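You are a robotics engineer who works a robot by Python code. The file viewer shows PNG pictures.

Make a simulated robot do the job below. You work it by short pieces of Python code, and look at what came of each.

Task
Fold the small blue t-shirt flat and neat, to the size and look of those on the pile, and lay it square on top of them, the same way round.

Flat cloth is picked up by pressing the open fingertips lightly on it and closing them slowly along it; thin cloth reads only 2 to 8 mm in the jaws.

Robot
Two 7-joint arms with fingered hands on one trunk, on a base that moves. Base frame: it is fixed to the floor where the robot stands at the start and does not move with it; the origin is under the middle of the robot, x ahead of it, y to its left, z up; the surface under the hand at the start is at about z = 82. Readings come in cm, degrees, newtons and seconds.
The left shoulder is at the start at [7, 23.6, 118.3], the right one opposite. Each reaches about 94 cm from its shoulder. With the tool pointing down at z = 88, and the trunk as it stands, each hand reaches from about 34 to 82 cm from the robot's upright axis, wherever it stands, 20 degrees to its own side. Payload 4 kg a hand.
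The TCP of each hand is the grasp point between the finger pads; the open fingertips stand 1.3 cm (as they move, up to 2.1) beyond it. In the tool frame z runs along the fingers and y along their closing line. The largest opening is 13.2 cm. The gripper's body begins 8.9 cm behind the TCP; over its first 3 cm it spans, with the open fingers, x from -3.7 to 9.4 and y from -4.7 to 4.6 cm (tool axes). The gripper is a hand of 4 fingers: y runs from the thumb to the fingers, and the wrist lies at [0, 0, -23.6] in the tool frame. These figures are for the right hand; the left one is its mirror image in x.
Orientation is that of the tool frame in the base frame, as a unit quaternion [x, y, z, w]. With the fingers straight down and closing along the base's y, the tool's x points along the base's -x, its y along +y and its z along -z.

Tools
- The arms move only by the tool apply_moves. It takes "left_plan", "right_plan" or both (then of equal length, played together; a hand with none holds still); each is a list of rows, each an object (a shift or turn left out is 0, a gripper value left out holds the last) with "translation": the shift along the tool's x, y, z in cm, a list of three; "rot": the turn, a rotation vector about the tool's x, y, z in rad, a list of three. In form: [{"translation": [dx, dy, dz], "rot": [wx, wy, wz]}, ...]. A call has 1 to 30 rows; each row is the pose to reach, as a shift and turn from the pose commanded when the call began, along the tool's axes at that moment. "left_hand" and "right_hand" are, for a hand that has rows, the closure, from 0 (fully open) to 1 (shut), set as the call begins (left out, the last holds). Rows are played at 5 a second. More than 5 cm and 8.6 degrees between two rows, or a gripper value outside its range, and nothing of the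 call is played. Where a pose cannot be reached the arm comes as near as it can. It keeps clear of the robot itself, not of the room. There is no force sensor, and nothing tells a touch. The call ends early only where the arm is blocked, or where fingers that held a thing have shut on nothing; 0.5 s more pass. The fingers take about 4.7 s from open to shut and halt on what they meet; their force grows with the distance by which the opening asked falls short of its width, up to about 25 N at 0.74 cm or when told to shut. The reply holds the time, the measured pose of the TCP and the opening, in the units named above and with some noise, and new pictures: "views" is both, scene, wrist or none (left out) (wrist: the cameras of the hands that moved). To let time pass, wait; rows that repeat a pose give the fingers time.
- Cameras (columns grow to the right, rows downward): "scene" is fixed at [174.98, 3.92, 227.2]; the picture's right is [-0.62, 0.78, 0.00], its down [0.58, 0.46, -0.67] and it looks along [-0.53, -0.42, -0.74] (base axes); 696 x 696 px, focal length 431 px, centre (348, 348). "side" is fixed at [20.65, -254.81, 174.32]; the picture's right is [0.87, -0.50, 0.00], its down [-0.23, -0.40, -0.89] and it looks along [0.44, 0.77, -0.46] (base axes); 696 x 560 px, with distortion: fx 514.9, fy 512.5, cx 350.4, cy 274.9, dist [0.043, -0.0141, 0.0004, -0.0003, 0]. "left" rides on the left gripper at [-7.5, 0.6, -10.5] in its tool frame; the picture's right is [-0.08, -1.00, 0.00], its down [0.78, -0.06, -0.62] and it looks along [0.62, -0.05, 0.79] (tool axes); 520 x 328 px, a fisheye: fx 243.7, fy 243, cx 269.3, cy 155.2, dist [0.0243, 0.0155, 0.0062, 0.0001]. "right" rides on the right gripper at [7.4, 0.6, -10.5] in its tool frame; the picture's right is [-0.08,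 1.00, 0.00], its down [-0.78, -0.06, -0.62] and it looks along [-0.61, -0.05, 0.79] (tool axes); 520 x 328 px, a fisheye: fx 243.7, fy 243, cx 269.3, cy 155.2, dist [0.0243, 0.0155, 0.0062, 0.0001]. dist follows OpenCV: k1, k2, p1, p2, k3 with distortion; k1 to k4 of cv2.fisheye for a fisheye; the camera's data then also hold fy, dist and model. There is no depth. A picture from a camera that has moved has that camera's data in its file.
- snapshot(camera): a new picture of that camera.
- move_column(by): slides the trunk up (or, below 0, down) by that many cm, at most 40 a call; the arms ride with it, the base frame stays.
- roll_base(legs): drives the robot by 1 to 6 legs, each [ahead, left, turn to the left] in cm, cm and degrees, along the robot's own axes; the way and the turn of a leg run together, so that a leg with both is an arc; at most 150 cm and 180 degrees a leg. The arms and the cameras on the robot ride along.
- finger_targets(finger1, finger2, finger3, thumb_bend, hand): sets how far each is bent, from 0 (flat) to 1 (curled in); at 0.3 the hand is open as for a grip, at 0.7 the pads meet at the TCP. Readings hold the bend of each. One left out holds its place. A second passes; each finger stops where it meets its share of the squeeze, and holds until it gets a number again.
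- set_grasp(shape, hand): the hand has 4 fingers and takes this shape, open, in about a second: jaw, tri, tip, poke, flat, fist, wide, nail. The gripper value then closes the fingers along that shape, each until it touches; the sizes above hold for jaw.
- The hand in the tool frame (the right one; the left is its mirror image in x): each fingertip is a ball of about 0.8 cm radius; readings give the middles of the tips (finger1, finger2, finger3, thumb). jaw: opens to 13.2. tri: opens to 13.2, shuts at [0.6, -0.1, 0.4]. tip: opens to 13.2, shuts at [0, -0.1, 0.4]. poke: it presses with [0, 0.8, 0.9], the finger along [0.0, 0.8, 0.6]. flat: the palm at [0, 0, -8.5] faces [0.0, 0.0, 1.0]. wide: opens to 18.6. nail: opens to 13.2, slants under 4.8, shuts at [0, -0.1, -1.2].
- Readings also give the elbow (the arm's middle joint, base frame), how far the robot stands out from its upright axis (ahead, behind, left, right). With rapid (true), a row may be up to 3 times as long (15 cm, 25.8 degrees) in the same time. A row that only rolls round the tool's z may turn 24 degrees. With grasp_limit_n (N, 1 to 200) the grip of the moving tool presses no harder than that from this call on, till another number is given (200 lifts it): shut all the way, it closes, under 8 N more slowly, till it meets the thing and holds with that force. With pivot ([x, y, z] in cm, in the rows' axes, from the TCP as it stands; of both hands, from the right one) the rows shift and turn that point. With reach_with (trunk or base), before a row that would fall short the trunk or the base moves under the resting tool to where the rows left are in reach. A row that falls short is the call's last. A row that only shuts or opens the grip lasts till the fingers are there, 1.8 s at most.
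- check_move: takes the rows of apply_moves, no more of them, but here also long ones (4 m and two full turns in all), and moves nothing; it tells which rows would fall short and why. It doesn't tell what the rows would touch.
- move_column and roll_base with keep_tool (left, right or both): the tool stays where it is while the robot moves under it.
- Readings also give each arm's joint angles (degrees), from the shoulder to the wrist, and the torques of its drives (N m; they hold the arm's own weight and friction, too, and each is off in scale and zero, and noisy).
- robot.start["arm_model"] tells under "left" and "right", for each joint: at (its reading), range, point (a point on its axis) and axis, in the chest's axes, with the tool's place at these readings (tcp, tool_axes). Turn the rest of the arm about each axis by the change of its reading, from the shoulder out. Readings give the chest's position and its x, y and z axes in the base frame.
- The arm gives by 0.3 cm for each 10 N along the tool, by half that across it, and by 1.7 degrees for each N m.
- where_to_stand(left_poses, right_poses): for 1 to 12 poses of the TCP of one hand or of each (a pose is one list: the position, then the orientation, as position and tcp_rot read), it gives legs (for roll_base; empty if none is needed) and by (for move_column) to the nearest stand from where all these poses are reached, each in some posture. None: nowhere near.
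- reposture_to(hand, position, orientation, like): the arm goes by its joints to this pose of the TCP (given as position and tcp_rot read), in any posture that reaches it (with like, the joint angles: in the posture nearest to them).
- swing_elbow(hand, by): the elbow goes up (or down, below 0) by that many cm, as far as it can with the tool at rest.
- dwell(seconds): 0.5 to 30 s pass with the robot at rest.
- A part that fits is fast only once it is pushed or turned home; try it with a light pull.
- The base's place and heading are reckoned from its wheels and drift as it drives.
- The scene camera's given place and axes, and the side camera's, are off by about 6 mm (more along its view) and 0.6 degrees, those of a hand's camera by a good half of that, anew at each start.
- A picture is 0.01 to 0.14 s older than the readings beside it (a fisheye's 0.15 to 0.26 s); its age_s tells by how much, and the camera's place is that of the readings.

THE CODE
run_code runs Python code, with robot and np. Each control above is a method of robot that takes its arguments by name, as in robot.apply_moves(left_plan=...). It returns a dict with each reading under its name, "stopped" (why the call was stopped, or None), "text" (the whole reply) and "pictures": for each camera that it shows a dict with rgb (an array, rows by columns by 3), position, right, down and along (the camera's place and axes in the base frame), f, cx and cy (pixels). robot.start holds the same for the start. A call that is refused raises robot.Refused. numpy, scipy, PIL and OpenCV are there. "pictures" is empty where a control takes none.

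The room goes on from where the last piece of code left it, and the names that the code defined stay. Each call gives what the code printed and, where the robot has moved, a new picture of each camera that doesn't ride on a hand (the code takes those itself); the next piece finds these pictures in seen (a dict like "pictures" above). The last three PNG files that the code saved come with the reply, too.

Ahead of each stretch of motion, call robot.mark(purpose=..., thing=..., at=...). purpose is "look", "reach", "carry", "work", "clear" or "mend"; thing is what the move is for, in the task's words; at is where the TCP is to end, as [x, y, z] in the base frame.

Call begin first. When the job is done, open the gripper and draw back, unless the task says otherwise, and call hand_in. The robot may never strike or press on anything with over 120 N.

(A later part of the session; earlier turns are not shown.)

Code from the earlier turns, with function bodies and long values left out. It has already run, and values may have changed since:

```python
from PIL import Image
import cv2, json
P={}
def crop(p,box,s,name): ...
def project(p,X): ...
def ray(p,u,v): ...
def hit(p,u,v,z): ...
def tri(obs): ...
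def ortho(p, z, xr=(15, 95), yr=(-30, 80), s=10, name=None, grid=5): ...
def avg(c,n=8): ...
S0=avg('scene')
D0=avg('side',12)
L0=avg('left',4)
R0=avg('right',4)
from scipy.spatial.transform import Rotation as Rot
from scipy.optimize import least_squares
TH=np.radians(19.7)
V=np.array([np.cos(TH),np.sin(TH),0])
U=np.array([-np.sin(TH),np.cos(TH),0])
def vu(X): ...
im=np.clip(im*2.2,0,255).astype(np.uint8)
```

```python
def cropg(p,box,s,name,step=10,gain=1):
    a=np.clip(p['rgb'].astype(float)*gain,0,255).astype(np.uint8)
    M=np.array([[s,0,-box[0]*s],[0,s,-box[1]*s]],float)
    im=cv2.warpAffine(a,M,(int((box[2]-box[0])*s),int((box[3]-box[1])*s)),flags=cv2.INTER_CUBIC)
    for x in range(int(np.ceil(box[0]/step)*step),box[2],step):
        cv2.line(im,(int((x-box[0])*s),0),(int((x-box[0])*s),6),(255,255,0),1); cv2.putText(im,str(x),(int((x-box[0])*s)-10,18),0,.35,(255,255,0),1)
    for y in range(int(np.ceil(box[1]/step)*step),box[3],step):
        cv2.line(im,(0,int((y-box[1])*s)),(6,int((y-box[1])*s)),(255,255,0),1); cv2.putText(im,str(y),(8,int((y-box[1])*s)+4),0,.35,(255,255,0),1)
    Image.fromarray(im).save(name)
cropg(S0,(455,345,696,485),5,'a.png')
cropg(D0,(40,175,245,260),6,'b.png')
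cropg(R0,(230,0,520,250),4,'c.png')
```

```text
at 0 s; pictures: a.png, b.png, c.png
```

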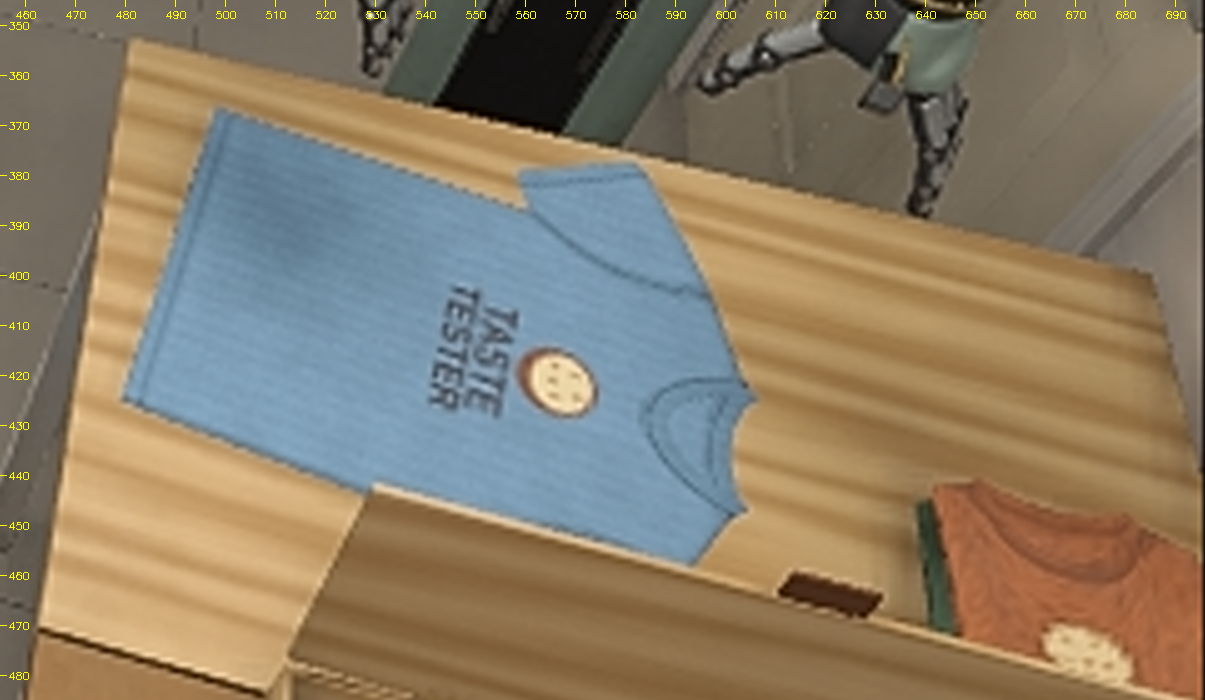

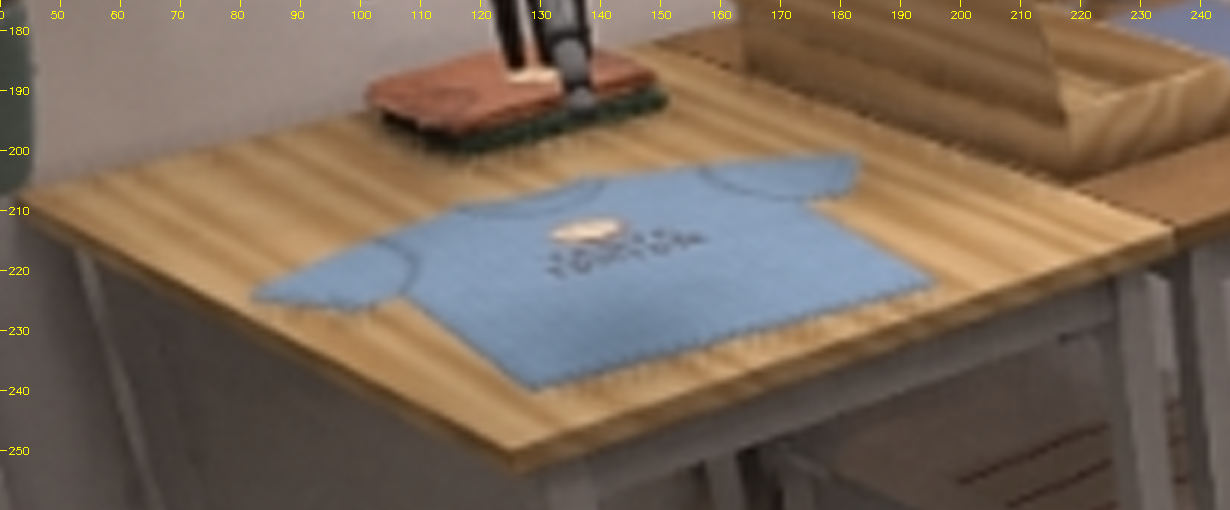

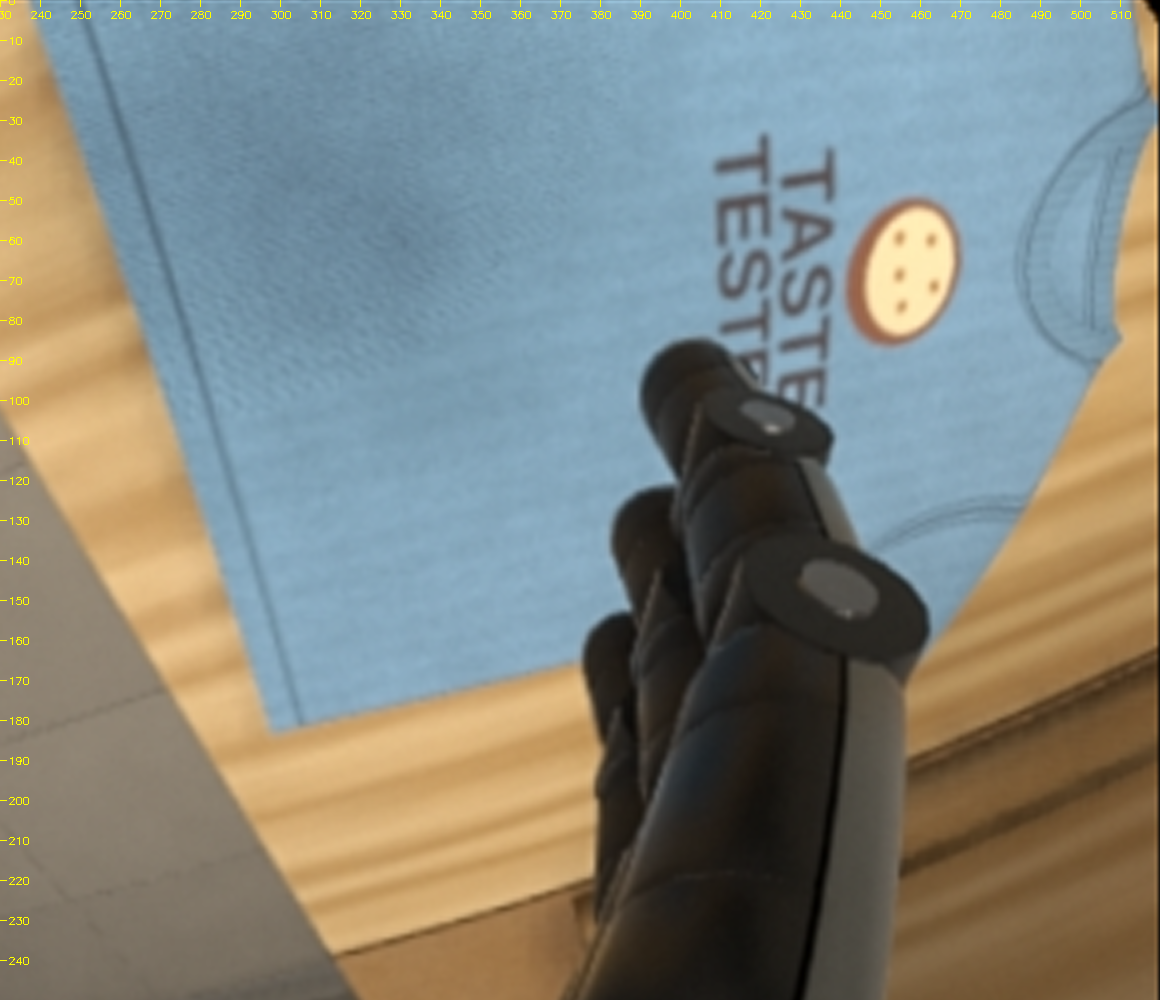

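```python
s5=lambda a,b:(455+a/5,345+b/5); d6=lambda a,b:(40+a/6,175+b/6); r4=lambda a,b:(230+a/4,b/4); l2=lambda a,b:(a/2-.25,b/2-.25); l4=lambda a,b:(a/4-.38,b/4-.38)
OBS={ # name:(plane, {cam:px})
'tNR':('t',{'S':s5(130,39),'D':d6(514,451),'L':l2(1016,185)}),
'tFR':('t',{'S':s5(39,628),'D':d6(1172,227),'R':r4(332,954)}),
'tNL':('t',{'S':s5(1151,273),'D':d6(19,196)}),
'hemN':('c',{'S':s5(217,107),'D':d6(532,391),'L':l2(977,141)}),
'hemF':('c',{'S':s5(121,401),'D':d6(937,285),'R':r4(272,734)}),
'slTip':('c',{'S':s5(638,163),'D':d6(249,297),'L':l2(624,260)}),
'slLow':('c',{'S':s5(518,171),'D':d6(364,311),'L':l2(732,189)}),
'armpit':('c',{'S':s5(527,210),'D':d6(402,296),'L':l2(716,149)}),
'neckN':('c',{'S':s5(758,401),'L':l4(874,55)}),
'neckF':('c',{'S':s5(748,511),'R':r4(1123,338)}),
'print':('c',{'S':s5(558,383),'D':d6(590,231),'R':r4(904,272)}),
'fTip':('c',{'D':d6(859,155)}),'fLow':('c',{'D':d6(852,195)}),'fPit':('c',{'D':d6(808,201)}),
'pNeckR':(None,{'S':s5(975,479),'L':l4(458,108)}),
'pNeckL':(None,{'S':s5(1128,514),'L':l4(280,222)}),
'pShR':(None,{'S':s5(932,485),'L':l4(513,22),'D':d6(455,128)}),
'pShL':(None,{'L':l4(193,216),'D':d6(366,93)}),
'pPrint':(None,{'S':s5(1088,653),'D':d6(533,77)}),
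'lid':(None,{'S':s5(375,484),'D':(208.6,159.6)}),
}
CAM={'S':S0,'D':D0,'L':L0,'R':R0}; keys=list(CAM); names=list(OBS)
def adj(p,x):
    q=dict(p); R=Rot.from_rotvec(x[3:]).as_matrix(); q['position']=p['position']+x[:3]
    for k in('right','down','along'): q[k]=R@p[k]
    return q
X0=[]
for n in names:
    pl,o=OBS[n]
    X0.append(hit(CAM[list(o)[0]],*list(o.values())[0],82) if pl else tri([(CAM[c],*o[c]) for c in o])[0])
def res(x):
    cams={k:adj(CAM[k],x[6*i:6*i+6]) for i,k in enumerate(keys)}; zt=x[24]; r=[]
    for i,k in enumerate(keys):
        sp,sr=(0.6,0.6) if k in'SD' else (0.4,0.45)
        r+=list(x[6*i:6*i+3]/sp)+list(np.degrees(x[6*i+3:6*i+6])/sr)
    r.append((zt-82)/.5)
    for j,n in enumerate(names):
        X=x[25+3*j:28+3*j]; pl,o=OBS[n]
        if pl: r.append((X[2]-zt-(0.25 if pl=='c' else 0))/.1)
        for c in o: r+=list((project(cams[c],X)-o[c])/(0.5 if c in 'SD' else 0.8))
    return np.array(r)
sol=least_squares(res,np.r_[np.zeros(24),82,np.ravel(X0)],loss='soft_l1'); x=sol.x
CORR={k:x[6*i:6*i+6] for i,k in enumerate(keys)}
print('zt',x[24],'cost',sol.cost)
for k in keys: print(k,CORR[k][:3],np.degrees(CORR[k][3:]))
PT={n:x[25+3*j:28+3*j] for j,n in enumerate(names)}
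for n in names: print(n,PT[n],vu(PT[n]),{c:np.round(project(adj(CAM[c],CORR[c]),PT[n])-OBS[n][1][c],1) for c in OBS[n][1]})
Dc=adj(D0,CORR['D'])
for nm,pt,z in [('green near',(452,156),82),('green far',(668,108),82),('or far',(655,76),86),('or farL',(490,52),86.3)]:
    print(nm,vu(hit(Dc,*d6(*pt),z)))
```

```text
zt 82.19257299267403 cost 11.01101880207623
S [-0.37 -0.06 -0.01] [0.07 0.05 0.04]
D [-0.06 -0.11  0.36] [ 0.17 -0.02  0.34]
L [ 0.03  0.09 -0.1 ] [ 0.25  0.02 -0.09]
R [ 0.15 -0.02 -0.16] [-0.32 -0.43  0.06]
tNR [ 36.49 -28.8   82.13] [ 24.65 -39.42  82.13] {'S': array([0. , 0.1]), 'D': array([-0.2, -0.5]), 'L': array([0.5, 0.1])}
tFR [92.36 -7.94 82.17] [ 84.27 -38.61  82.17] {'S': array([ 0.2, -0.4]), 'D': array([0.3, 0.2]), 'R': array([0.3, 0.5])}
tNL [ 8.02 48.6  82.19] [23.93 43.05 82.19] {'S': array([-0.2,  0.3]), 'D': array([-0.3, -0.2])}
hemN [ 39.34 -19.34  82.48] [ 30.51 -31.47  82.48] {'S': array([-0.4, -0.2]), 'D': array([ 0.1, -0. ]), 'L': array([-1.1, -0.1])}
hemF [ 71.53 -12.01  82.43] [ 63.29 -35.42  82.43] {'S': array([ 0.2, -0.2]), 'D': array([ 0.7, -0.2]), 'R': array([-0. , -0.2])}
slTip [22.9  11.73 82.46] [25.51  3.32 82.46] {'S': array([-0.2,  0.2]), 'D': array([-0.1,  0. ]), 'L': array([-0.1,  0.1])}
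slLow [30.36  4.06 82.47] [29.95 -6.42 82.47] {'S': array([-0.3,  0.6]), 'D': array([-0.2,  0.1]), 'L': array([-0.1,  0.1])}
armpit [33.47  6.19 82.43] [33.6  -5.45 82.43] {'S': array([ 0.2, -0. ]), 'D': array([0., 0.]), 'L': array([ 0.2, -0. ])}
neckN [40.55 27.04 82.42] [47.3  11.79 82.42] {'S': array([ 0.3, -0.2]), 'L': array([ 0.1, -0.2])}
neckF [51.07 29.37 82.45] [57.98 10.44 82.45] {'S': array([ 0.2, -0.1]), 'R': array([-0.3,  0. ])}
print [48.94 14.18 82.47] [50.86 -3.15 82.47] {'S': array([-0. ,  0.2]), 'D': array([-0.1,  0.3]), 'R': array([-0., -0.])}
fTip [73.53 23.68 82.44] [77.2  -2.49 82.44] {'D': array([-0.,  0.])}
fLow [70.4  13.15 82.44] [ 70.71 -11.35  82.44] {'D': array([-0., -0.])}
fPit [66.72 13.43 82.44] [67.34 -9.85 82.44] {'D': array([-0.,  0.])}
pNeckR [39.8  41.51 84.93] [51.46 25.67 84.93] {'S': array([ 0.5, -0.1]), 'L': array([ 0.4, -0.2])}
pNeckL [36.35 50.85 85.14] [51.36 35.63 85.14] {'S': array([-0.1,  0.1]), 'L': array([-0.1,  0.1])}
pShR [42.53 38.89 85.16] [53.15 22.28 85.16] {'S': array([ 0.1, -0.4]), 'L': array([-0.3,  0. ]), 'D': array([0.4, 0.7])}
pShL [37.02 55.99 84.82] [53.73 40.24 84.82] {'L': array([-0. ,  0.1]), 'D': array([0.2, 0. ])}
pPrint [50.7  50.78 85.79] [64.85 30.72 85.79] {'S': array([-0.1,  0.1]), 'D': array([-0.1, -0.1])}
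lid [ 85.38   5.97 107.72] [ 82.4  -23.17 107.72] {'S': array([-0.2,  0.2]), 'D': array([-0.6, -0.2])}
green near [53.71 25.73 82.  ]
green far [73.83 23.93 82.  ]
or far [72.06 21.8  86.  ]
or farL [65.35 39.24 86.3 ]
at 0 s; pictures: none, as the robot has not moved
```

```python
AM=robot.start['arm_model']
def fk(h,q):
    m=AM[h]; R=np.eye(3); t=np.zeros(3); pts=[]
    for i in range(7):
        p=np.array(m['point'][i]); a=np.array(m['axis'][i]); a=a/np.linalg.norm(a)
        pts.append(R@p+t)
        Ri=Rot.from_rotvec(a*np.radians(q[i]-m['at'][i])).as_matrix()
        t=t+R@(p-Ri@p); R=R@Ri
    return R@np.array(m['tcp'])+t, R@np.array(m['tool_axes']).T, np.array(pts)
def chest(x,y,hd,z=118.3):
    R=Rot.from_euler('z',hd,degrees=True).as_matrix(); return R,np.array([x,y,z])+R@[0.76,0,0]
def ik(h,pos,Rm,C,q0,qpref=None,w=0.002,j3=None):
    Rc,tc=C; p=Rc.T@(np.array(pos)-tc); Rt=Rc.T@Rm; rg=np.array(AM[h]['range']); q0=np.clip(q0,rg[:,0]+.1,rg[:,1]-.1)
    qp=np.array(q0 if qpref is None else qpref)
    def f(q):
        a,b,_=fk(h,q); r=np.r_[a-p,30*Rot.from_matrix(b@Rt.T).as_rotvec(),w*(q-qp)]
        return r if j3 is None else np.r_[r,(q[2]-j3)]
    s=least_squares(f,q0,bounds=(rg[:,0],rg[:,1])); q=s.x
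    return q,np.linalg.norm(f(q)[:6]),fk(h,q)[2]@Rc.T+tc
def Rdown(yaw,tilt=0,lean=0):
    # yaw: heading of the thumb side (-y of the tool); tilt>0: fingers point towards that heading; lean>0: fingers point to its left
    d=np.array([np.cos(np.radians(yaw)),np.sin(np.radians(yaw)),0]); y=-d; z=np.array([0,0,-1.]); x=np.cross(y,z)
    R=np.stack([x,y,z],1); l=np.cross([0,0,1],d)
    return Rot.from_rotvec(d*np.radians(lean)).as_matrix()@Rot.from_rotvec(-l*np.radians(tilt)).as_matrix()@R
O=(PT['hemN']+PT['hemF'])/2; N=(PT['neckN']+PT['neckF'])/2
B=(N-O); B[2]=0; print('len',np.linalg.norm(B)); B/=np.linalg.norm(B); A=np.array([B[1],-B[0],0]); YA=np.degrees(np.arctan2(A[1],A[0])); print(O,A,YA)
for n in ['hemN','hemF','slTip','slLow','armpit','neckN','neckF','print','fTip','fLow','fPit']: print(n,round((PT[n]-O)@A,1),round((PT[n]-O)@B,1))
def ab(a,b,z): X=O+a*A+b*B; X[2]=z; return X
print(Rdown(YA))
for st in [(0,-10,0,118.3),(0,-10,0,135),(4,-10,8,140)]:
  C=chest(*st); print('stand',st)
  for nm,a,z,tl in [('pinch',-9,84,0),('top',-18,120,0),('top',-18,120,30),('lay',18,84,0),('lay',18,84,-25),('fpinch',9,84,0),('ftop',24,120,0),('flay',-9,84,40)]:
    for h,b in (('left',38.5),('right',3.5)):
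        out=[]
        for j3 in (-120,-90,-60,-30):
            q,e,pts=ik(h,ab(a,b,z),Rdown(YA,tl),C,np.r_[AM[h]['at'][:6],0],j3=j3)
            out.append(f"e{e:.1f} u{vu(pts[3])[1]:.0f} z{pts[3][2]:.0f} q5 {q[4]:.0f} q6 {q[5]:.0f}")
        print(nm,tl,h,' | '.join(out))
```

```text
len 44.92024065877308
[ 55.43 -15.67  82.46] [0.98 0.21 0.  ] 12.36651823939159
hemN -16.5 -0.1
hemF 16.5 0.1
slTip -25.9 33.7
slLow -20.3 24.6
armpit -16.8 26.1
neckN -5.4 44.9
neckF 5.4 44.9
print 0.1 30.6
fTip 26.1 34.6
fLow 20.8 24.9
fPit 17.3 26.0
[[ 0.21 -0.98  0.  ]
 [-0.98 -0.21  0.  ]
 [ 0.    0.   -1.  ]]
stand (0, -10, 0, 118.3)
pinch 0 left e0.0 u33 z123 q5 -75 q6 -2 | e1.6 u35 z117 q5 -84 q6 -6 | e4.6 u38 z113 q5 -84 q6 -9 | e6.4 u40 z112 q5 -84 q6 -10
pinch 0 right e0.0 u-50 z128 q5 -60 q6 10 | e2.4 u-55 z116 q5 -84 q6 -4 | e11.6 u-60 z104 q5 -84 q6 -19 | e17.6 u-57 z93 q5 -84 q6 -37
top 0 left e5.9 u31 z143 q5 -84 q6 59 | e9.8 u33 z139 q5 -84 q6 64 | e15.0 u32 z136 q5 -84 q6 70 | e17.6 u45 z123 q5 -84 q6 51
top 0 right e0.0 u-45 z151 q5 -56 q6 65 | e2.6 u-52 z145 q5 -84 q6 52 | e11.3 u-59 z138 q5 -84 q6 46 | e19.0 u-64 z129 q5 -84 q6 52
top 30 left e9.9 u32 z142 q5 -84 q6 36 | e9.4 u31 z144 q5 -84 q6 53 | e16.7 u29 z144 q5 -84 q6 68 | e14.9 u45 z121 q5 -84 q6 40
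top 30 right e4.8 u-50 z150 q5 -49 q6 34 | e0.0 u-53 z147 q5 -73 q6 33 | e6.4 u-58 z141 q5 -84 q6 33 | e16.3 u-68 z125 q5 -84 q6 30
lay 0 left e0.0 u17 z122 q5 -72 q6 19 | e1.5 u19 z117 q5 -84 q6 -1 | e6.6 u23 z110 q5 -84 q6 -19 | e3.7 u8 z116 q5 -84 q6 -58
lay 0 right e3.9 u-33 z117 q5 -74 q6 28 | e4.6 u-33 z117 q5 -81 q6 -2 | e4.5 u-33 z117 q5 -79 q6 -31 | e3.4 u-35 z117 q5 -67 q6 -61
lay -25 left e7.3 u12 z119 q5 -84 q6 33 | e11.8 u18 z115 q5 -84 q6 10 | e13.0 u5 z114 q5 -84 q6 -30 | e10.8 u7 z114 q5 -84 q6 -61
lay -25 right e13.2 u-35 z118 q5 -84 q6 36 | e14.9 u-36 z115 q5 -84 q6 4 | e14.8 u-34 z116 q5 -84 q6 -30 | e13.8 u-36 z116 q5 -84 q6 -61
fpinch 0 left e0.0 u24 z124 q5 -71 q6 10 | e1.4 u27 z117 q5 -84 q6 -2 | e6.5 u31 z110 q5 -84 q6 -13 | e10.6 u34 z105 q5 -84 q6 -20
fpinch 0 right e0.0 u-41 z122 q5 -70 q6 25 | e1.9 u-44 z116 q5 -84 q6 -2 | e3.0 u-32 z117 q5 -84 q6 -32 | e2.0 u-35 z117 q5 -84 q6 -62
ftop 0 left e10.3 u17 z137 q5 -84 q6 29 | e16.1 u22 z130 q5 -84 q6 9 | e21.3 u26 z122 q5 -84 q6 -7 | e25.8 u30 z115 q5 -84 q6 -14
ftop 0 right e12.8 u-34 z135 q5 -84 q6 43 | e15.0 u-39 z133 q5 -84 q6 14 | e15.8 u-33 z132 q5 -84 q6 -24 | e14.5 u-35 z132 q5 -84 q6 -56
flay 40 left e4.3 u29 z116 q5 -84 q6 -66 | e4.3 u34 z111 q5 -84 q6 -66 | e4.2 u36 z107 q5 -84 q6 -66 | e4.2 u37 z102 q5 -84 q6 -67
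flay 40 right e0.0 u-50 z123 q5 -75 q6 -49 | e2.6 u-58 z108 q5 -84 q6 -58 | e3.9 u-56 z95 q5 -84 q6 -72 | e0.0 u-41 z84 q5 -43 q6 -93
stand (0, -10, 0, 135)
pinch 0 left e0.0 u30 z130 q5 -57 q6 -19 | e0.0 u32 z125 q5 -70 q6 -24 | e0.0 u32 z119 q5 -82 q6 -30 | e2.9 u34 z115 q5 -84 q6 -37
pinch 0 right e0.0 u-50 z130 q5 -59 q6 -7 | e0.0 u-51 z120 q5 -81 q6 -25 | e5.0 u-50 z111 q5 -84 q6 -44 | e7.1 u-39 z103 q5 -84 q6 -79
top 0 left e2.7 u34 z151 q5 -84 q6 40 | e8.8 u32 z147 q5 -84 q6 39 | e12.2 u43 z137 q5 -84 q6 26 | e10.7 u44 z141 q5 -84 q6 33
top 0 right e0.0 u-49 z163 q5 -48 q6 37 | e0.0 u-55 z152 q5 -83 q6 30 | e10.5 u-62 z145 q5 -84 q6 30 | e19.4 u-68 z130 q5 -84 q6 21
top 30 left e12.0 u34 z153 q5 -84 q6 26 | e15.0 u41 z138 q5 -84 q6 11 | e14.7 u44 z137 q5 -84 q6 16 | e14.0 u44 z140 q5 -84 q6 21
top 30 right e2.8 u-43 z167 q5 -42 q6 9 | e2.6 u-52 z156 q5 -80 q6 7 | e10.9 u-65 z140 q5 -84 q6 7 | e16.4 u-67 z127 q5 -84 q6 -2
lay 0 left e0.0 u12 z128 q5 -59 q6 17 | e0.0 u12 z125 q5 -71 q6 -2 | e0.0 u12 z122 q5 -76 q6 -26 | e0.0 u12 z119 q5 -76 q6 -51
lay 0 right e6.2 u-33 z125 q5 -60 q6 18 | e6.6 u-33 z125 q5 -65 q6 -8 | e6.2 u-34 z125 q5 -59 q6 -33 | e4.5 u-34 z124 q5 -37 q6 -58
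lay -25 left e7.8 u6 z125 q5 -78 q6 32 | e8.5 u6 z124 q5 -84 q6 4 | e8.6 u5 z125 q5 -84 q6 -26 | e8.0 u8 z125 q5 -78 q6 -55
lay -25 right e15.1 u-34 z126 q5 -71 q6 27 | e15.7 u-34 z126 q5 -78 q6 -3 | e15.6 u-34 z126 q5 -74 q6 -33 | e14.0 u-35 z125 q5 -52 q6 -65
fpinch 0 left e0.0 u21 z131 q5 -56 q6 3 | e0.0 u23 z125 q5 -71 q6 -10 | e0.0 u22 z119 q5 -82 q6 -26 | e3.2 u21 z113 q5 -84 q6 -44
fpinch 0 right e0.1 u-33 z125 q5 -67 q6 18 | e0.6 u-33 z124 q5 -72 q6 -8 | e0.2 u-33 z125 q5 -67 q6 -35 | e0.0 u-37 z118 q5 -62 q6 -68
ftop 0 left e4.0 u14 z147 q5 -84 q6 27 | e9.4 u20 z141 q5 -84 q6 4 | e14.5 u22 z134 q5 -84 q6 -15 | e7.7 u8 z142 q5 -84 q6 -65
ftop 0 right e9.1 u-34 z144 q5 -79 q6 36 | e10.2 u-35 z142 q5 -84 q6 5 | e10.3 u-33 z143 q5 -84 q6 -27 | e9.5 u-36 z143 q5 -82 q6 -58
flay 40 left e3.4 u24 z121 q5 -84 q6 -87 | e4.6 u29 z117 q5 -84 q6 -88 | e5.7 u32 z113 q5 -84 q6 -87 | e0.0 u36 z112 q5 33 q6 -53
flay 40 right e0.0 u-57 z121 q5 -20 q6 -69 | e0.0 u-56 z109 q5 21 q6 -69 | e0.0 u-46 z102 q5 37 q6 -62 | e3.2 u-37 z101 q5 11 q6 -57
stand (4, -10, 8, 140)
pinch 0 left e0.0 u29 z132 q5 -53 q6 -23 | e0.0 u32 z126 q5 -67 q6 -30 | e0.0 u32 z119 q5 -80 q6 -39 | e2.5 u31 z114 q5 -84 q6 -49
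pinch 0 right e0.0 u-52 z131 q5 -57 q6 -18 | e0.0 u-54 z122 q5 -76 q6 -32 | e2.4 u-52 z114 q5 -84 q6 -48 | e4.8 u-45 z107 q5 -84 q6 -72
top 0 left e4.2 u34 z156 q5 -76 q6 31 | e6.6 u34 z149 q5 -84 q6 29 | e11.2 u43 z140 q5 -84 q6 20 | e11.5 u44 z142 q5 -84 q6 24
top 0 right e0.0 u-52 z166 q5 -49 q6 27 | e0.0 u-56 z154 q5 -80 q6 25 | e10.5 u-63 z145 q5 -84 q6 29 | e17.4 u-69 z133 q5 -84 q6 17
top 30 left e13.8 u33 z158 q5 -75 q6 14 | e14.5 u40 z145 q5 -84 q6 8 | e15.2 u43 z141 q5 -84 q6 7 | e15.3 u44 z141 q5 -84 q6 10
top 30 right e8.1 u-37 z171 q5 -44 q6 10 | e8.0 u-46 z160 q5 -84 q6 11 | e15.2 u-67 z139 q5 -84 q6 -1 | e18.0 u-68 z131 q5 -84 q6 -6
lay 0 left e0.0 u10 z129 q5 -56 q6 17 | e0.0 u9 z127 q5 -67 q6 -3 | e0.0 u10 z125 q5 -68 q6 -28 | e0.0 u12 z122 q5 -64 q6 -54
lay 0 right e2.5 u-33 z127 q5 -59 q6 18 | e2.9 u-34 z127 q5 -64 q6 -7 | e2.6 u-34 z127 q5 -60 q6 -32 | e1.1 u-35 z126 q5 -41 q6 -55
lay -25 left e8.5 u6 z128 q5 -73 q6 29 | e9.1 u6 z127 q5 -81 q6 1 | e9.1 u6 z128 q5 -80 q6 -28 | e8.2 u8 z127 q5 -69 q6 -57
lay -25 right e11.4 u-35 z128 q5 -71 q6 27 | e12.0 u-35 z128 q5 -78 q6 -2 | e11.9 u-35 z128 q5 -75 q6 -31 | e10.6 u-36 z127 q5 -58 q6 -61
fpinch 0 left e0.0 u20 z132 q5 -53 q6 1 | e0.0 u22 z126 q5 -67 q6 -14 | e0.0 u22 z121 q5 -78 q6 -32 | e0.5 u19 z116 q5 -84 q6 -54
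fpinch 0 right e0.0 u-43 z130 q5 -57 q6 6 | e0.0 u-44 z125 q5 -70 q6 -16 | e0.0 u-43 z121 q5 -76 q6 -41 | e0.0 u-41 z116 q5 -75 q6 -67
ftop 0 left e1.7 u12 z150 q5 -84 q6 29 | e7.1 u20 z145 q5 -84 q6 4 | e8.5 u5 z144 q5 -84 q6 -32 | e6.0 u8 z145 q5 -84 q6 -63
ftop 0 right e3.7 u-35 z147 q5 -84 q6 34 | e6.9 u-42 z145 q5 -84 q6 5 | e7.0 u-34 z145 q5 -84 q6 -30 | e5.0 u-36 z145 q5 -84 q6 -60
flay 40 left e4.9 u23 z121 q5 -84 q6 -90 | e6.8 u28 z118 q5 -84 q6 -91 | e0.0 u37 z117 q5 39 q6 -50 | e0.0 u32 z113 q5 27 q6 -45
flay 40 right e0.0 u-57 z117 q5 47 q6 -69 | e0.0 u-55 z112 q5 52 q6 -61 | e0.0 u-49 z108 q5 47 q6 -52 | e2.6 u-40 z108 q5 21 q6 -45
at 0 s; pictures: none, as the robot has not moved
```

```python
import time
def margin(h,q):
    rg=np.array(AM[h]['range']); return np.minimum(q-rg[:,0],rg[:,1]-q)
def ikbest(h,pos,Rm,C,q0=None):
    Rc,tc=C; p=Rc.T@(np.array(pos)-tc); Rt=Rc.T@Rm; rg=np.array(AM[h]['range'])
    def f(q):
        a,b,_=fk(h,q); return np.r_[a-p,30*Rot.from_matrix(b@Rt.T).as_rotvec(),0.3*np.exp(-margin(h,q)/12)]
    if q0 is None: q0=np.array([110,35,-100,100,-60,0,0.])
    s=least_squares(f,np.clip(q0,rg[:,0]+.1,rg[:,1]-.1),bounds=(rg[:,0],rg[:,1]),max_nfev=40); q=s.x
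    return q,np.linalg.norm(f(q)[:6]),fk(h,q)[2]@Rc.T+tc
np.set_printoptions(precision=1)
for st in [(8,-8,8,136),(10,-10,12,142)]:
  C=chest(*st); print('stand',st,vu([st[0],st[1],0]))
  for nm,a,z,tl in [('pinch',-9,84,0),('top',-18,120,0),('top',-12,120,0),('top',-12,120,25),('lay',18,84,0),('lay',18,84,-20),('fpinch',9,84,0),('ftop',24,120,20),('flay',-9,84,40)]:
    for h,b in (('left',38.5),('right',3.5)):
        q,e,pts=ikbest(h,ab(a,b,z),Rdown(YA,tl),C)
        print(nm,tl,h,f"e{e:.1f}",q.round(),'elbow',vu(pts[3]).round())
```

```text
stand (8, -8, 8, 136) [  4.8 -10.2   0. ]
pinch 0 left e0.0 [  76.   50. -118.  121.  -59.  -27.  -20.] elbow [ 45.  31. 129.]
pinch 0 right e0.0 [  81.   25. -121.  113.  -60.  -21.  -10.] elbow [ 36. -53. 129.]
top 0 left e6.7 [ 137.   54. -103.  144.  -84.   44.    3.] elbow [ 38.  34. 152.]
top 0 right e2.3 [118.  32. -80. 144. -84.  37.  21.] elbow [ 30. -56. 151.]
top 0 left e2.1 [ 136.   56. -104.  144.  -84.   37.    1.] elbow [ 38.  35. 151.]
top 0 right e0.0 [ 141.   32. -111.  140.  -61.   34.   14.] elbow [ 24. -55. 160.]
top 25 left e10.0 [ 139.   52. -104.  144.  -84.   25.    4.] elbow [ 38.  33. 154.]
top 25 right e5.4 [127.  25. -88. 144. -84.  17.  26.] elbow [ 30. -52. 156.]
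lay 0 left e0.0 [  81.   27. -118.   63.  -58.    7.  -45.] elbow [ 51.  18. 130.]
lay 0 right e0.0 [  79.    2. -120.   44.  -61.   13.  -46.] elbow [ 41. -40. 128.]
lay -20 left e1.5 [  77.    4. -147.   24.  -62.   54.  -53.] elbow [ 50.   5. 126.]
lay -20 right e4.3 [  78.  -10. -147.   24.  -59.   52.  -45.] elbow [ 41. -34. 126.]
fpinch 0 left e0.0 [  82.   38. -117.   88.  -58.   -5.  -35.] elbow [ 49.  24. 131.]
fpinch 0 right e0.0 [  83.   15. -119.   77.  -58.   -0.  -31.] elbow [ 39. -48. 130.]
ftop 20 left e0.0 [ 127.   34. -126.   90.  -65.   13.  -32.] elbow [ 45.  23. 153.]
ftop 20 right e0.0 [ 123.   12. -123.   78.  -61.   19.  -28.] elbow [ 36. -46. 153.]
flay 40 left e0.1 [  70.   26. -144.  126.  -77.  -88.   37.] elbow [ 48.  18. 123.]
flay 40 right e0.0 [  66.   22. -130.  122.  -59.  -83.    2.] elbow [ 34. -52. 121.]
stand (10, -10, 12, 142) [  6.  -12.8   0. ]
pinch 0 left e0.0 [  64.   49. -113.  112.  -55.  -31.  -33.] elbow [ 42.  31. 130.]
pinch 0 right e0.0 [  69.   26. -119.  107.  -58.  -29.  -13.] elbow [ 38. -54. 129.]
top 0 left e7.7 [ 122.   56. -104.  144.  -84.   30.   -3.] elbow [ 39.  34. 153.]
top 0 right e4.6 [109.  26. -85. 144. -84.  26.  30.] elbow [ 39. -53. 153.]
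top 0 left e2.9 [ 121.   56. -103.  144.  -84.   24.   -3.] elbow [ 39.  34. 153.]
top 0 right e0.5 [114.  32. -92. 144. -80.  21.  23.] elbow [ 36. -57. 155.]
top 25 left e11.0 [ 120.   56. -102.  144.  -84.    8.   -3.] elbow [ 39.  34. 152.]
top 25 right e7.2 [120.  13. -96. 144. -84.   8.  40.] elbow [ 39. -46. 159.]
lay 0 left e0.0 [  73.   20. -115.   51.  -56.    5.  -54.] elbow [ 49.  15. 131.]
lay 0 right e0.0 [  72.    5. -116.   42.  -58.    7.  -47.] elbow [ 43. -42. 130.]
lay -20 left e3.1 [  71.    1. -147.   21.  -56.   50.  -52.] elbow [ 48.   4. 128.]
lay -20 right e4.0 [  71.   -8. -147.   22.  -54.   50.  -41.] elbow [ 42. -35. 129.]
fpinch 0 left e0.0 [  73.   33. -114.   79.  -55.   -8.  -43.] elbow [ 47.  22. 132.]
fpinch 0 right e0.0 [  74.   17. -116.   74.  -56.   -7.  -32.] elbow [ 41. -49. 131.]
ftop 20 left e0.0 [ 119.   34. -123.   91.  -62.    7.  -33.] elbow [ 46.  23. 155.]
ftop 20 right e0.0 [ 118.   18. -122.   87.  -60.   10.  -21.] elbow [ 39. -49. 157.]
flay 40 left e2.2 [  61.   17. -147.  114.  -84.  -91.   48.] elbow [ 46.  14. 124.]
flay 40 right e0.0 [  61.   13. -136.  112.  -60.  -84.   15.] elbow [ 38. -47. 123.]
at 0 s; pictures: none, as the robot has not moved
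```

```python
cropg(D0,(0,310,200,430),6,'a.png',gain=2)
for nm,(a,b) in {'c1':(170,840),'c2':(375,792),'c3':(453,694),'c0':(30,818),'leg':(566,742),'legL':(553,735),'legR':(582,734)}.items():
    print(nm,[hit(Dc,a/3.5,b/3.5+180,z) for z in (0,3)], vu(hit(Dc,a/3.5,b/3.5+180,0)))
```

```text
c1 [array([-11.2, -19.5,   0. ]), array([-10.6, -23.6,   3. ])] [-17.1 -14.6   0. ]
c2 [array([ 13.8, -23.1,   0. ]), array([ 13.9, -27.1,   3. ])] [  5.2 -26.4   0. ]
c3 [array([26.6, -5.5,  0. ]), array([26.5, -9.8,  3. ])] [ 23.2 -14.2   0. ]
c0 [array([-27.4,  -5.1,   0. ]), array([-26.6,  -9.3,   3. ])] [-27.5   4.5   0. ]
leg [array([ 39.1, -25.5,   0. ]), array([ 38.7, -29.4,   3. ])] [ 28.2 -37.2   0. ]
legL [array([ 37.7, -22.9,   0. ]), array([ 37.4, -26.9,   3. ])] [ 27.8 -34.3   0. ]
legR [array([ 41.4, -24.8,   0. ]), array([ 41.1, -28.8,   3. ])] [ 30.7 -37.3   0. ]
at 0 s; pictures: a.png
```

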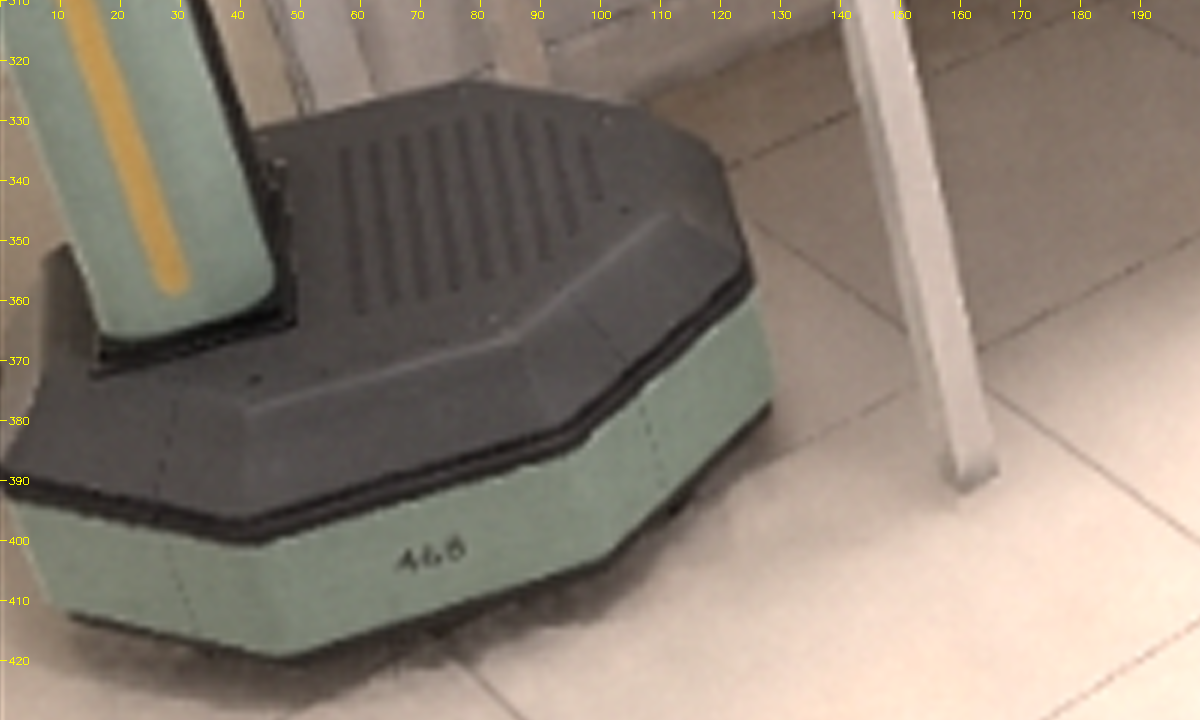

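```python
CMD={}; LAST={}
def sync(r,hands=('left','right')):
    for h in hands: CMD[h]=(np.array(r[h+'_position'],float),Rot.from_quat(r[h+'_tcp_rot']).as_matrix())
def show(r):
    LAST.update(r)
    print('t',r['t'],'stopped',r['stopped'],'base',r.get('robot x, y, heading'),'chest',r.get('chest position'))
    for h in('left','right'):
        print(h,r[h+'_position'],'open',r[h+'_opening'],'q',r[h+'_joint angles'],'elbow vu',vu(r[h+'_elbow']))
        print('   tips',r[h+'_fingertips'],'bend',r[h+'_bend'],'tq',r[h+'_joint torques'])
robot.mark(purpose='reach',thing='small blue t-shirt',at=[round(v,1) for v in ab(9,38.5,84)])
r=robot.roll_base(legs=[[7.4,-7,8]]); show(r)
r=robot.move_column(by=17); show(r); sync(r); print(r['text'])
L1=robot.snapshot(camera='left')['pictures']['left'];R1=robot.snapshot(camera='right')['pictures']['right']
ortho(adj(L1,CORR['L']),82.4,name='a.png');ortho(adj(R1,CORR['R']),82.4,name='b.png');
D1=avg('side',10);cropg(D1,(90,170,170,210),14,'c.png')
```

```text
t 1.8 stopped None base [7.83, -6.16, 7.4] chest [8.08, -6.31, 118.3]
left [40.99, 17.8, 106.39] open 13.18 q [148.4, 45.2, -115.7, 136.3, -73.1, 39.6, -92.0] elbow vu [ 36.4  31.9 140.1]
   tips [[-2.38, 7.4, 0.43], [0.0, 7.41, 0.5], [2.26, 7.37, 0.47], [-0.05, -7.53, 0.43]] bend [0.3, 0.3, 0.3, 0.3] tq [10.25, -3.58, 6.84, -3.78, 0.07, -0.04, 0.23]
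right [55.25, -15.73, 104.67] open 13.18 q [139.9, 31.3, -121.3, 116.5, -68.9, 36.0, 80.4] elbow vu [ 24.5 -53.  141. ]
   tips [[2.26, 7.41, 0.5], [-0.06, 7.31, 0.56], [-2.29, 7.44, 0.52], [-0.03, -7.48, 0.42]] bend [0.3, 0.3, 0.3, 0.3] tq [21.39, -0.18, 5.1, -4.88, -0.4, -0.01, 0.14]
t 4.4 stopped None base [7.81, -6.15, 7.4] chest [8.15, -6.28, 135.21]
left [41.04, 17.88, 123.3] open 13.18 q [148.4, 45.3, -115.7, 136.3, -73.2, 39.6, -92.0] elbow vu [ 36.4  32.  157. ]
   tips [[-2.38, 7.4, 0.43], [0.0, 7.41, 0.5], [2.26, 7.37, 0.47], [-0.05, -7.53, 0.43]] bend [0.3, 0.3, 0.3, 0.3] tq [10.22, -3.54, 6.86, -3.67, 0.02, 0.0, 0.25]
right [55.32, -15.69, 121.57] open 13.18 q [139.8, 31.3, -121.2, 116.5, -68.9, 35.9, 80.4] elbow vu [ 24.5 -53.  157.9]
   tips [[2.26, 7.41, 0.5], [-0.06, 7.31, 0.56], [-2.29, 7.44, 0.52], [-0.03, -7.48, 0.42]] bend [0.3, 0.3, 0.3, 0.3] tq [21.98, -0.24, 4.99, -5.3, -0.44, 0.12, 0.12]
t: 4.4
left_position: [41.04, 17.88, 123.3]
left_tcp_rot: [-0.066, 0.998, -0.004, 0.003]
left_opening: 13.18
left_shape: jaw
left_bend: [0.3, 0.3, 0.3, 0.3]
left_fingertips: [[-2.38, 7.4, 0.43], [0.0, 7.41, 0.5], [2.26, 7.37, 0.47], [-0.05, -7.53, 0.43]]
left_joint angles: [148.4, 45.3, -115.7, 136.3, -73.2, 39.6, -92.0]
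left_joint torques: [10.22, -3.54, 6.86, -3.67, 0.02, 0.0, 0.25]
left_elbow: [23.49, 42.4, 157.01]
right_position: [55.32, -15.69, 121.57]
right_tcp_rot: [-0.065, 0.998, 0.002, -0.002]
right_opening: 13.18
right_shape: jaw
right_bend: [0.3, 0.3, 0.3, 0.3]
right_fingertips: [[2.26, 7.41, 0.5], [-0.06, 7.31, 0.56], [-2.29, 7.44, 0.52], [-0.03, -7.48, 0.42]]
right_joint angles: [139.8, 31.3, -121.2, 116.5, -68.9, 35.9, 80.4]
right_joint torques: [21.98, -0.24, 4.99, -5.3, -0.44, 0.12, 0.12]
right_elbow: [40.9, -41.61, 157.89]
trunk travel left (down, up): [-83.2, 10.8]
robot x, y, heading: [7.81, -6.15, 7.4]
stands out: [51.0, 29.0, 54.0, 47.0]
chest position: [8.15, -6.28, 135.21]
chest axes: [[0.9913, 0.1316, -0.0032], [-0.1316, 0.9913, -0.0003], [0.0031, 0.0007, 1.0]]
at 4 s; pictures: scene, side, a.png, b.png, c.png
```

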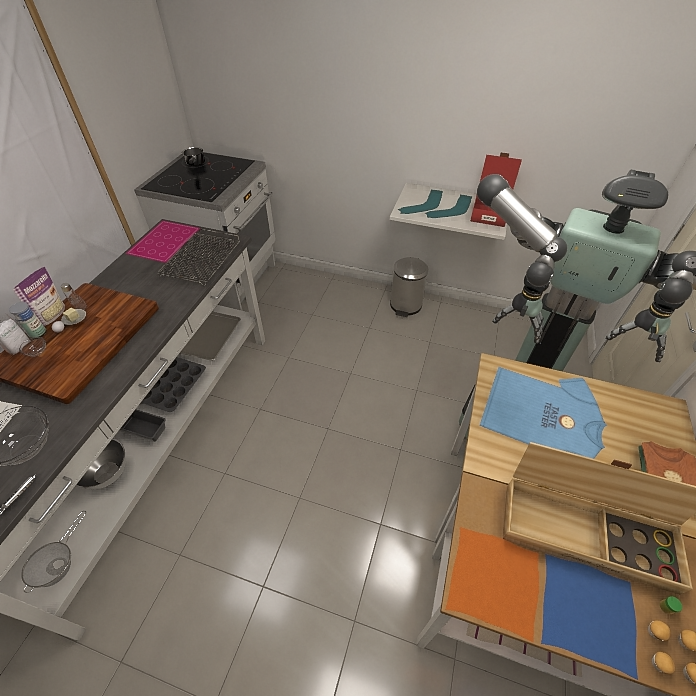

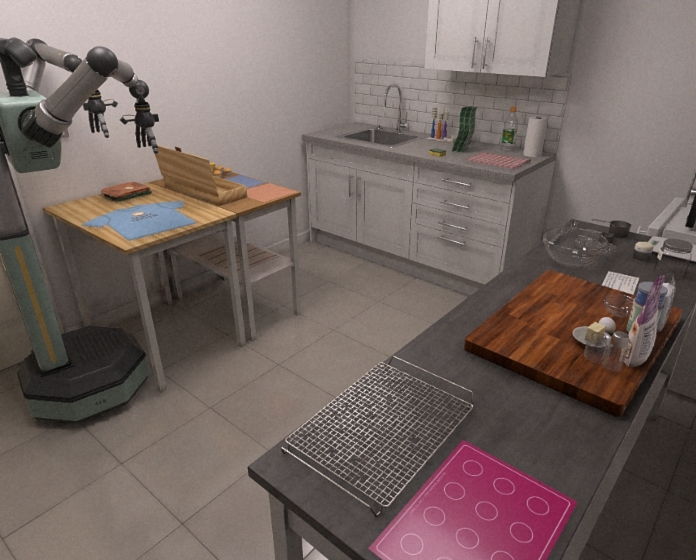

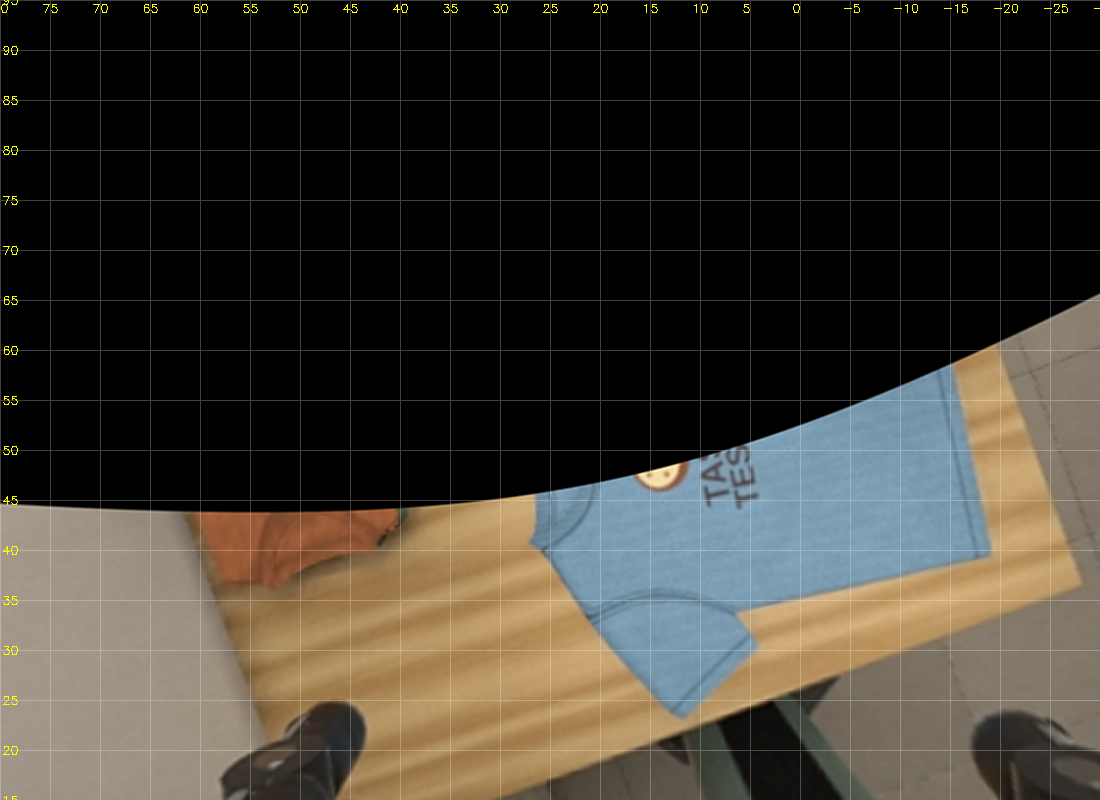

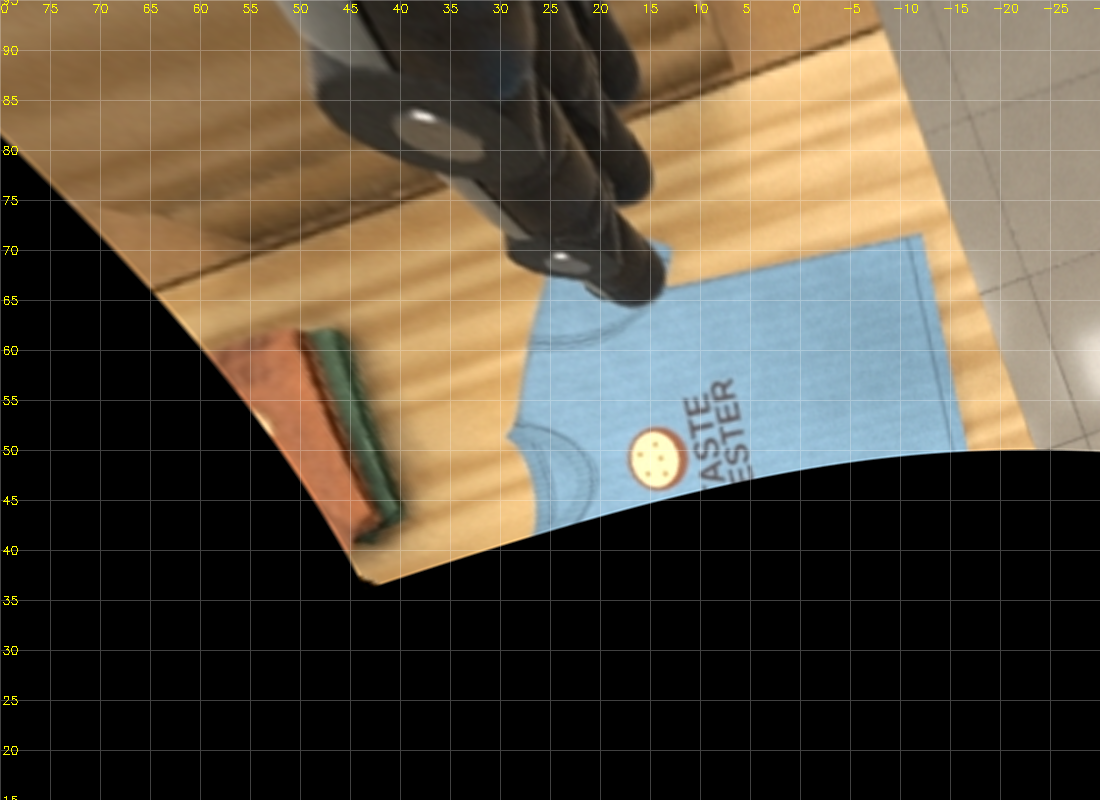

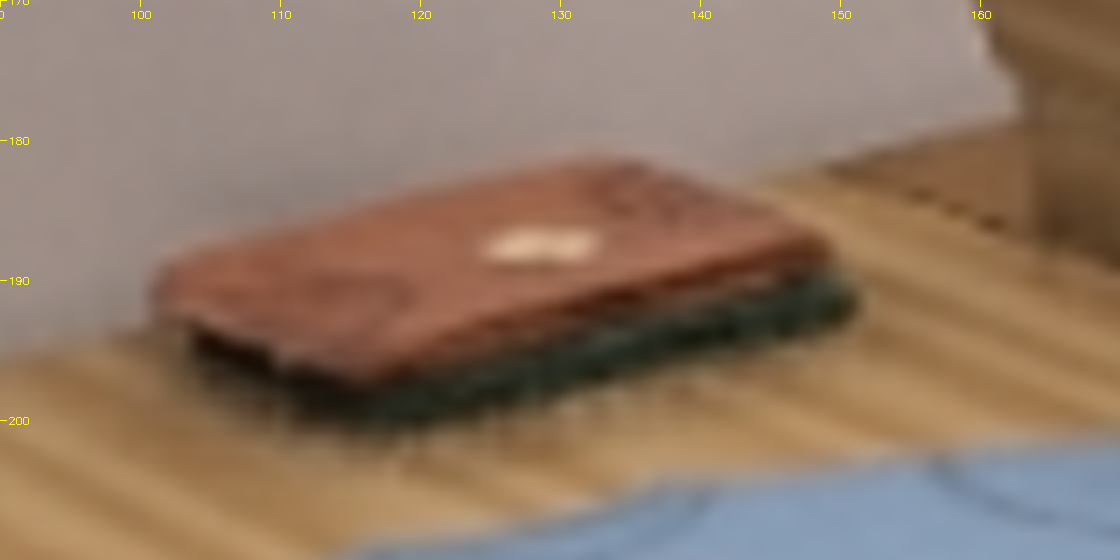

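```python
from scipy.spatial.transform import Slerp
np.set_printoptions(precision=2)
def camcorr(p,x):
    M=np.stack([p['right'],p['down'],p['along']],1); return np.r_[M.T@x[:3],M.T@x[3:]]
HC={'left':camcorr(L0,CORR['L']),'right':camcorr(R0,CORR['R'])}
def hadj(h,p):
    M=np.stack([p['right'],p['down'],p['along']],1); return adj(p,np.r_[M@HC[h][:3],M@HC[h][3:]])
def snap(c,n=1):
    p=avg(c,n)
    return hadj(c,p) if c in HC else adj(p,CORR['S' if c=='scene' else 'D'])
def seg(p0,p1,n,ease=False):
    sl=Slerp([0,1],Rot.from_matrix([p0[1],p1[1]])); out=[]
    for i in range(1,n+1):
        t=i/n
        if ease: t=0.5*t+0.5*(3*t*t-2*t**3)
        out.append((np.array(p0[0])*(1-t)+np.array(p1[0])*t,sl(t).as_matrix()))
    return out
def rows(h,poses,start=None):
    p0,R0_=start or CMD[h]
    return [{'translation':[float(v) for v in R0_.T@(np.array(p)-p0)],'rot':[float(v) for v in Rot.from_matrix(R0_.T@R).as_rotvec()]} for p,R in poses]
def check(left=None,right=None):
    kw={}
    if left: kw['left_plan']=rows('left',left)
    if right: kw['right_plan']=rows('right',right)
    r=robot.check_move(**kw); print(r['text']); return r
def go(left=None,right=None,lh=None,rh=None,quiet=False,**kw):
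    if left: kw['left_plan']=rows('left',left)
    if right: kw['right_plan']=rows('right',right)
    if lh is not None: kw['left_hand']=lh
    if rh is not None: kw['right_hand']=rh
    r=robot.apply_moves(**kw)
    for h,pl in(('left',left),('right',right)):
        if pl:
            CMD[h]=(np.array(pl[-1][0],float),pl[-1][1])
            e=np.array(r[h+'_position'])-CMD[h][0]; er=np.degrees(Rot.from_matrix(Rot.from_quat(r[h+'_tcp_rot']).as_matrix()@CMD[h][1].T).as_rotvec())
            print(h,'err',e,er)
    if r['stopped']: print('STOPPED',r['text'])
    LAST.update(r)
    if not quiet: show(r)
    return r
BL,BR=38.5,3.8
tl=(ab(9,BL,89),Rdown(YA)); tr=(ab(9,BR,89),Rdown(YA))
pl=seg(CMD['left'],tl,16,True); pr=seg(CMD['right'],tr,16,True)
check(pl,pr)
robot.mark(purpose='reach',thing='small blue t-shirt',at=[round(v,1) for v in ab(9,BL,84)])
r=go(pl,pr,0.56,0.56)
L2=snap('left',2);R2=snap('right',2)
crop(L2,(0,0,520,328),2,'a.png');crop(R2,(0,0,520,328),2,'b.png')
a=ortho(L2,82.45,xr=(35,85),yr=(-25,40));b=ortho(R2,82.45,xr=(35,85),yr=(-25,40));Image.fromarray(np.hstack([a,b])).save('c.png')
```

```text
every row is in reach
left fingertips at the last pose, as now bent (base frame): [[48.2, 24.5, 88.6], [48.7, 22.2, 88.6], [49.1, 20.0, 88.6], [63.3, 25.4, 88.7]]
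right fingertips at the last pose, as now bent (base frame): [[56.6, -13.9, 88.7], [56.1, -11.7, 88.7], [55.6, -9.4, 88.7], [70.7, -8.5, 88.8]]
left err [-0.09 -0.04  0.18] [ 0.    0.   -0.03]
right err [-0.05 -0.03  0.21] [-0.05 -0.25 -0.03]
t 8.8 stopped None base [7.81, -6.15, 7.4] chest [8.27, -6.24, 135.34]
left [55.89, 23.82, 89.18] open 5.82 q [95.7, 36.1, -126.8, 97.1, -56.2, 0.4, -25.5] elbow vu [ 49.72  24.69 136.41]
   tips [[-2.3, 3.67, 0.5], [0.07, 3.69, 0.53], [2.29, 3.7, 0.57], [0.06, -3.87, 0.42]] bend [0.52, 0.52, 0.52, 0.52] tq [18.29, 0.07, 8.29, 0.61, 0.01, 0.04, 0.21]
right [63.36, -10.06, 89.21] open 5.82 q [94.9, 16.3, -126.4, 86.7, -55.1, 6.1, -23.9] elbow vu [ 38.83 -47.36 136.41]
   tips [[2.36, 3.77, 0.49], [-0.02, 3.73, 0.49], [-2.3, 3.71, 0.52], [0.02, -3.94, 0.28]] bend [0.53, 0.53, 0.53, 0.52] tq [29.65, 1.32, 5.52, -1.83, -0.43, 0.0, 0.11]
at 9 s; pictures: scene, side, a.png, b.png, c.png
```

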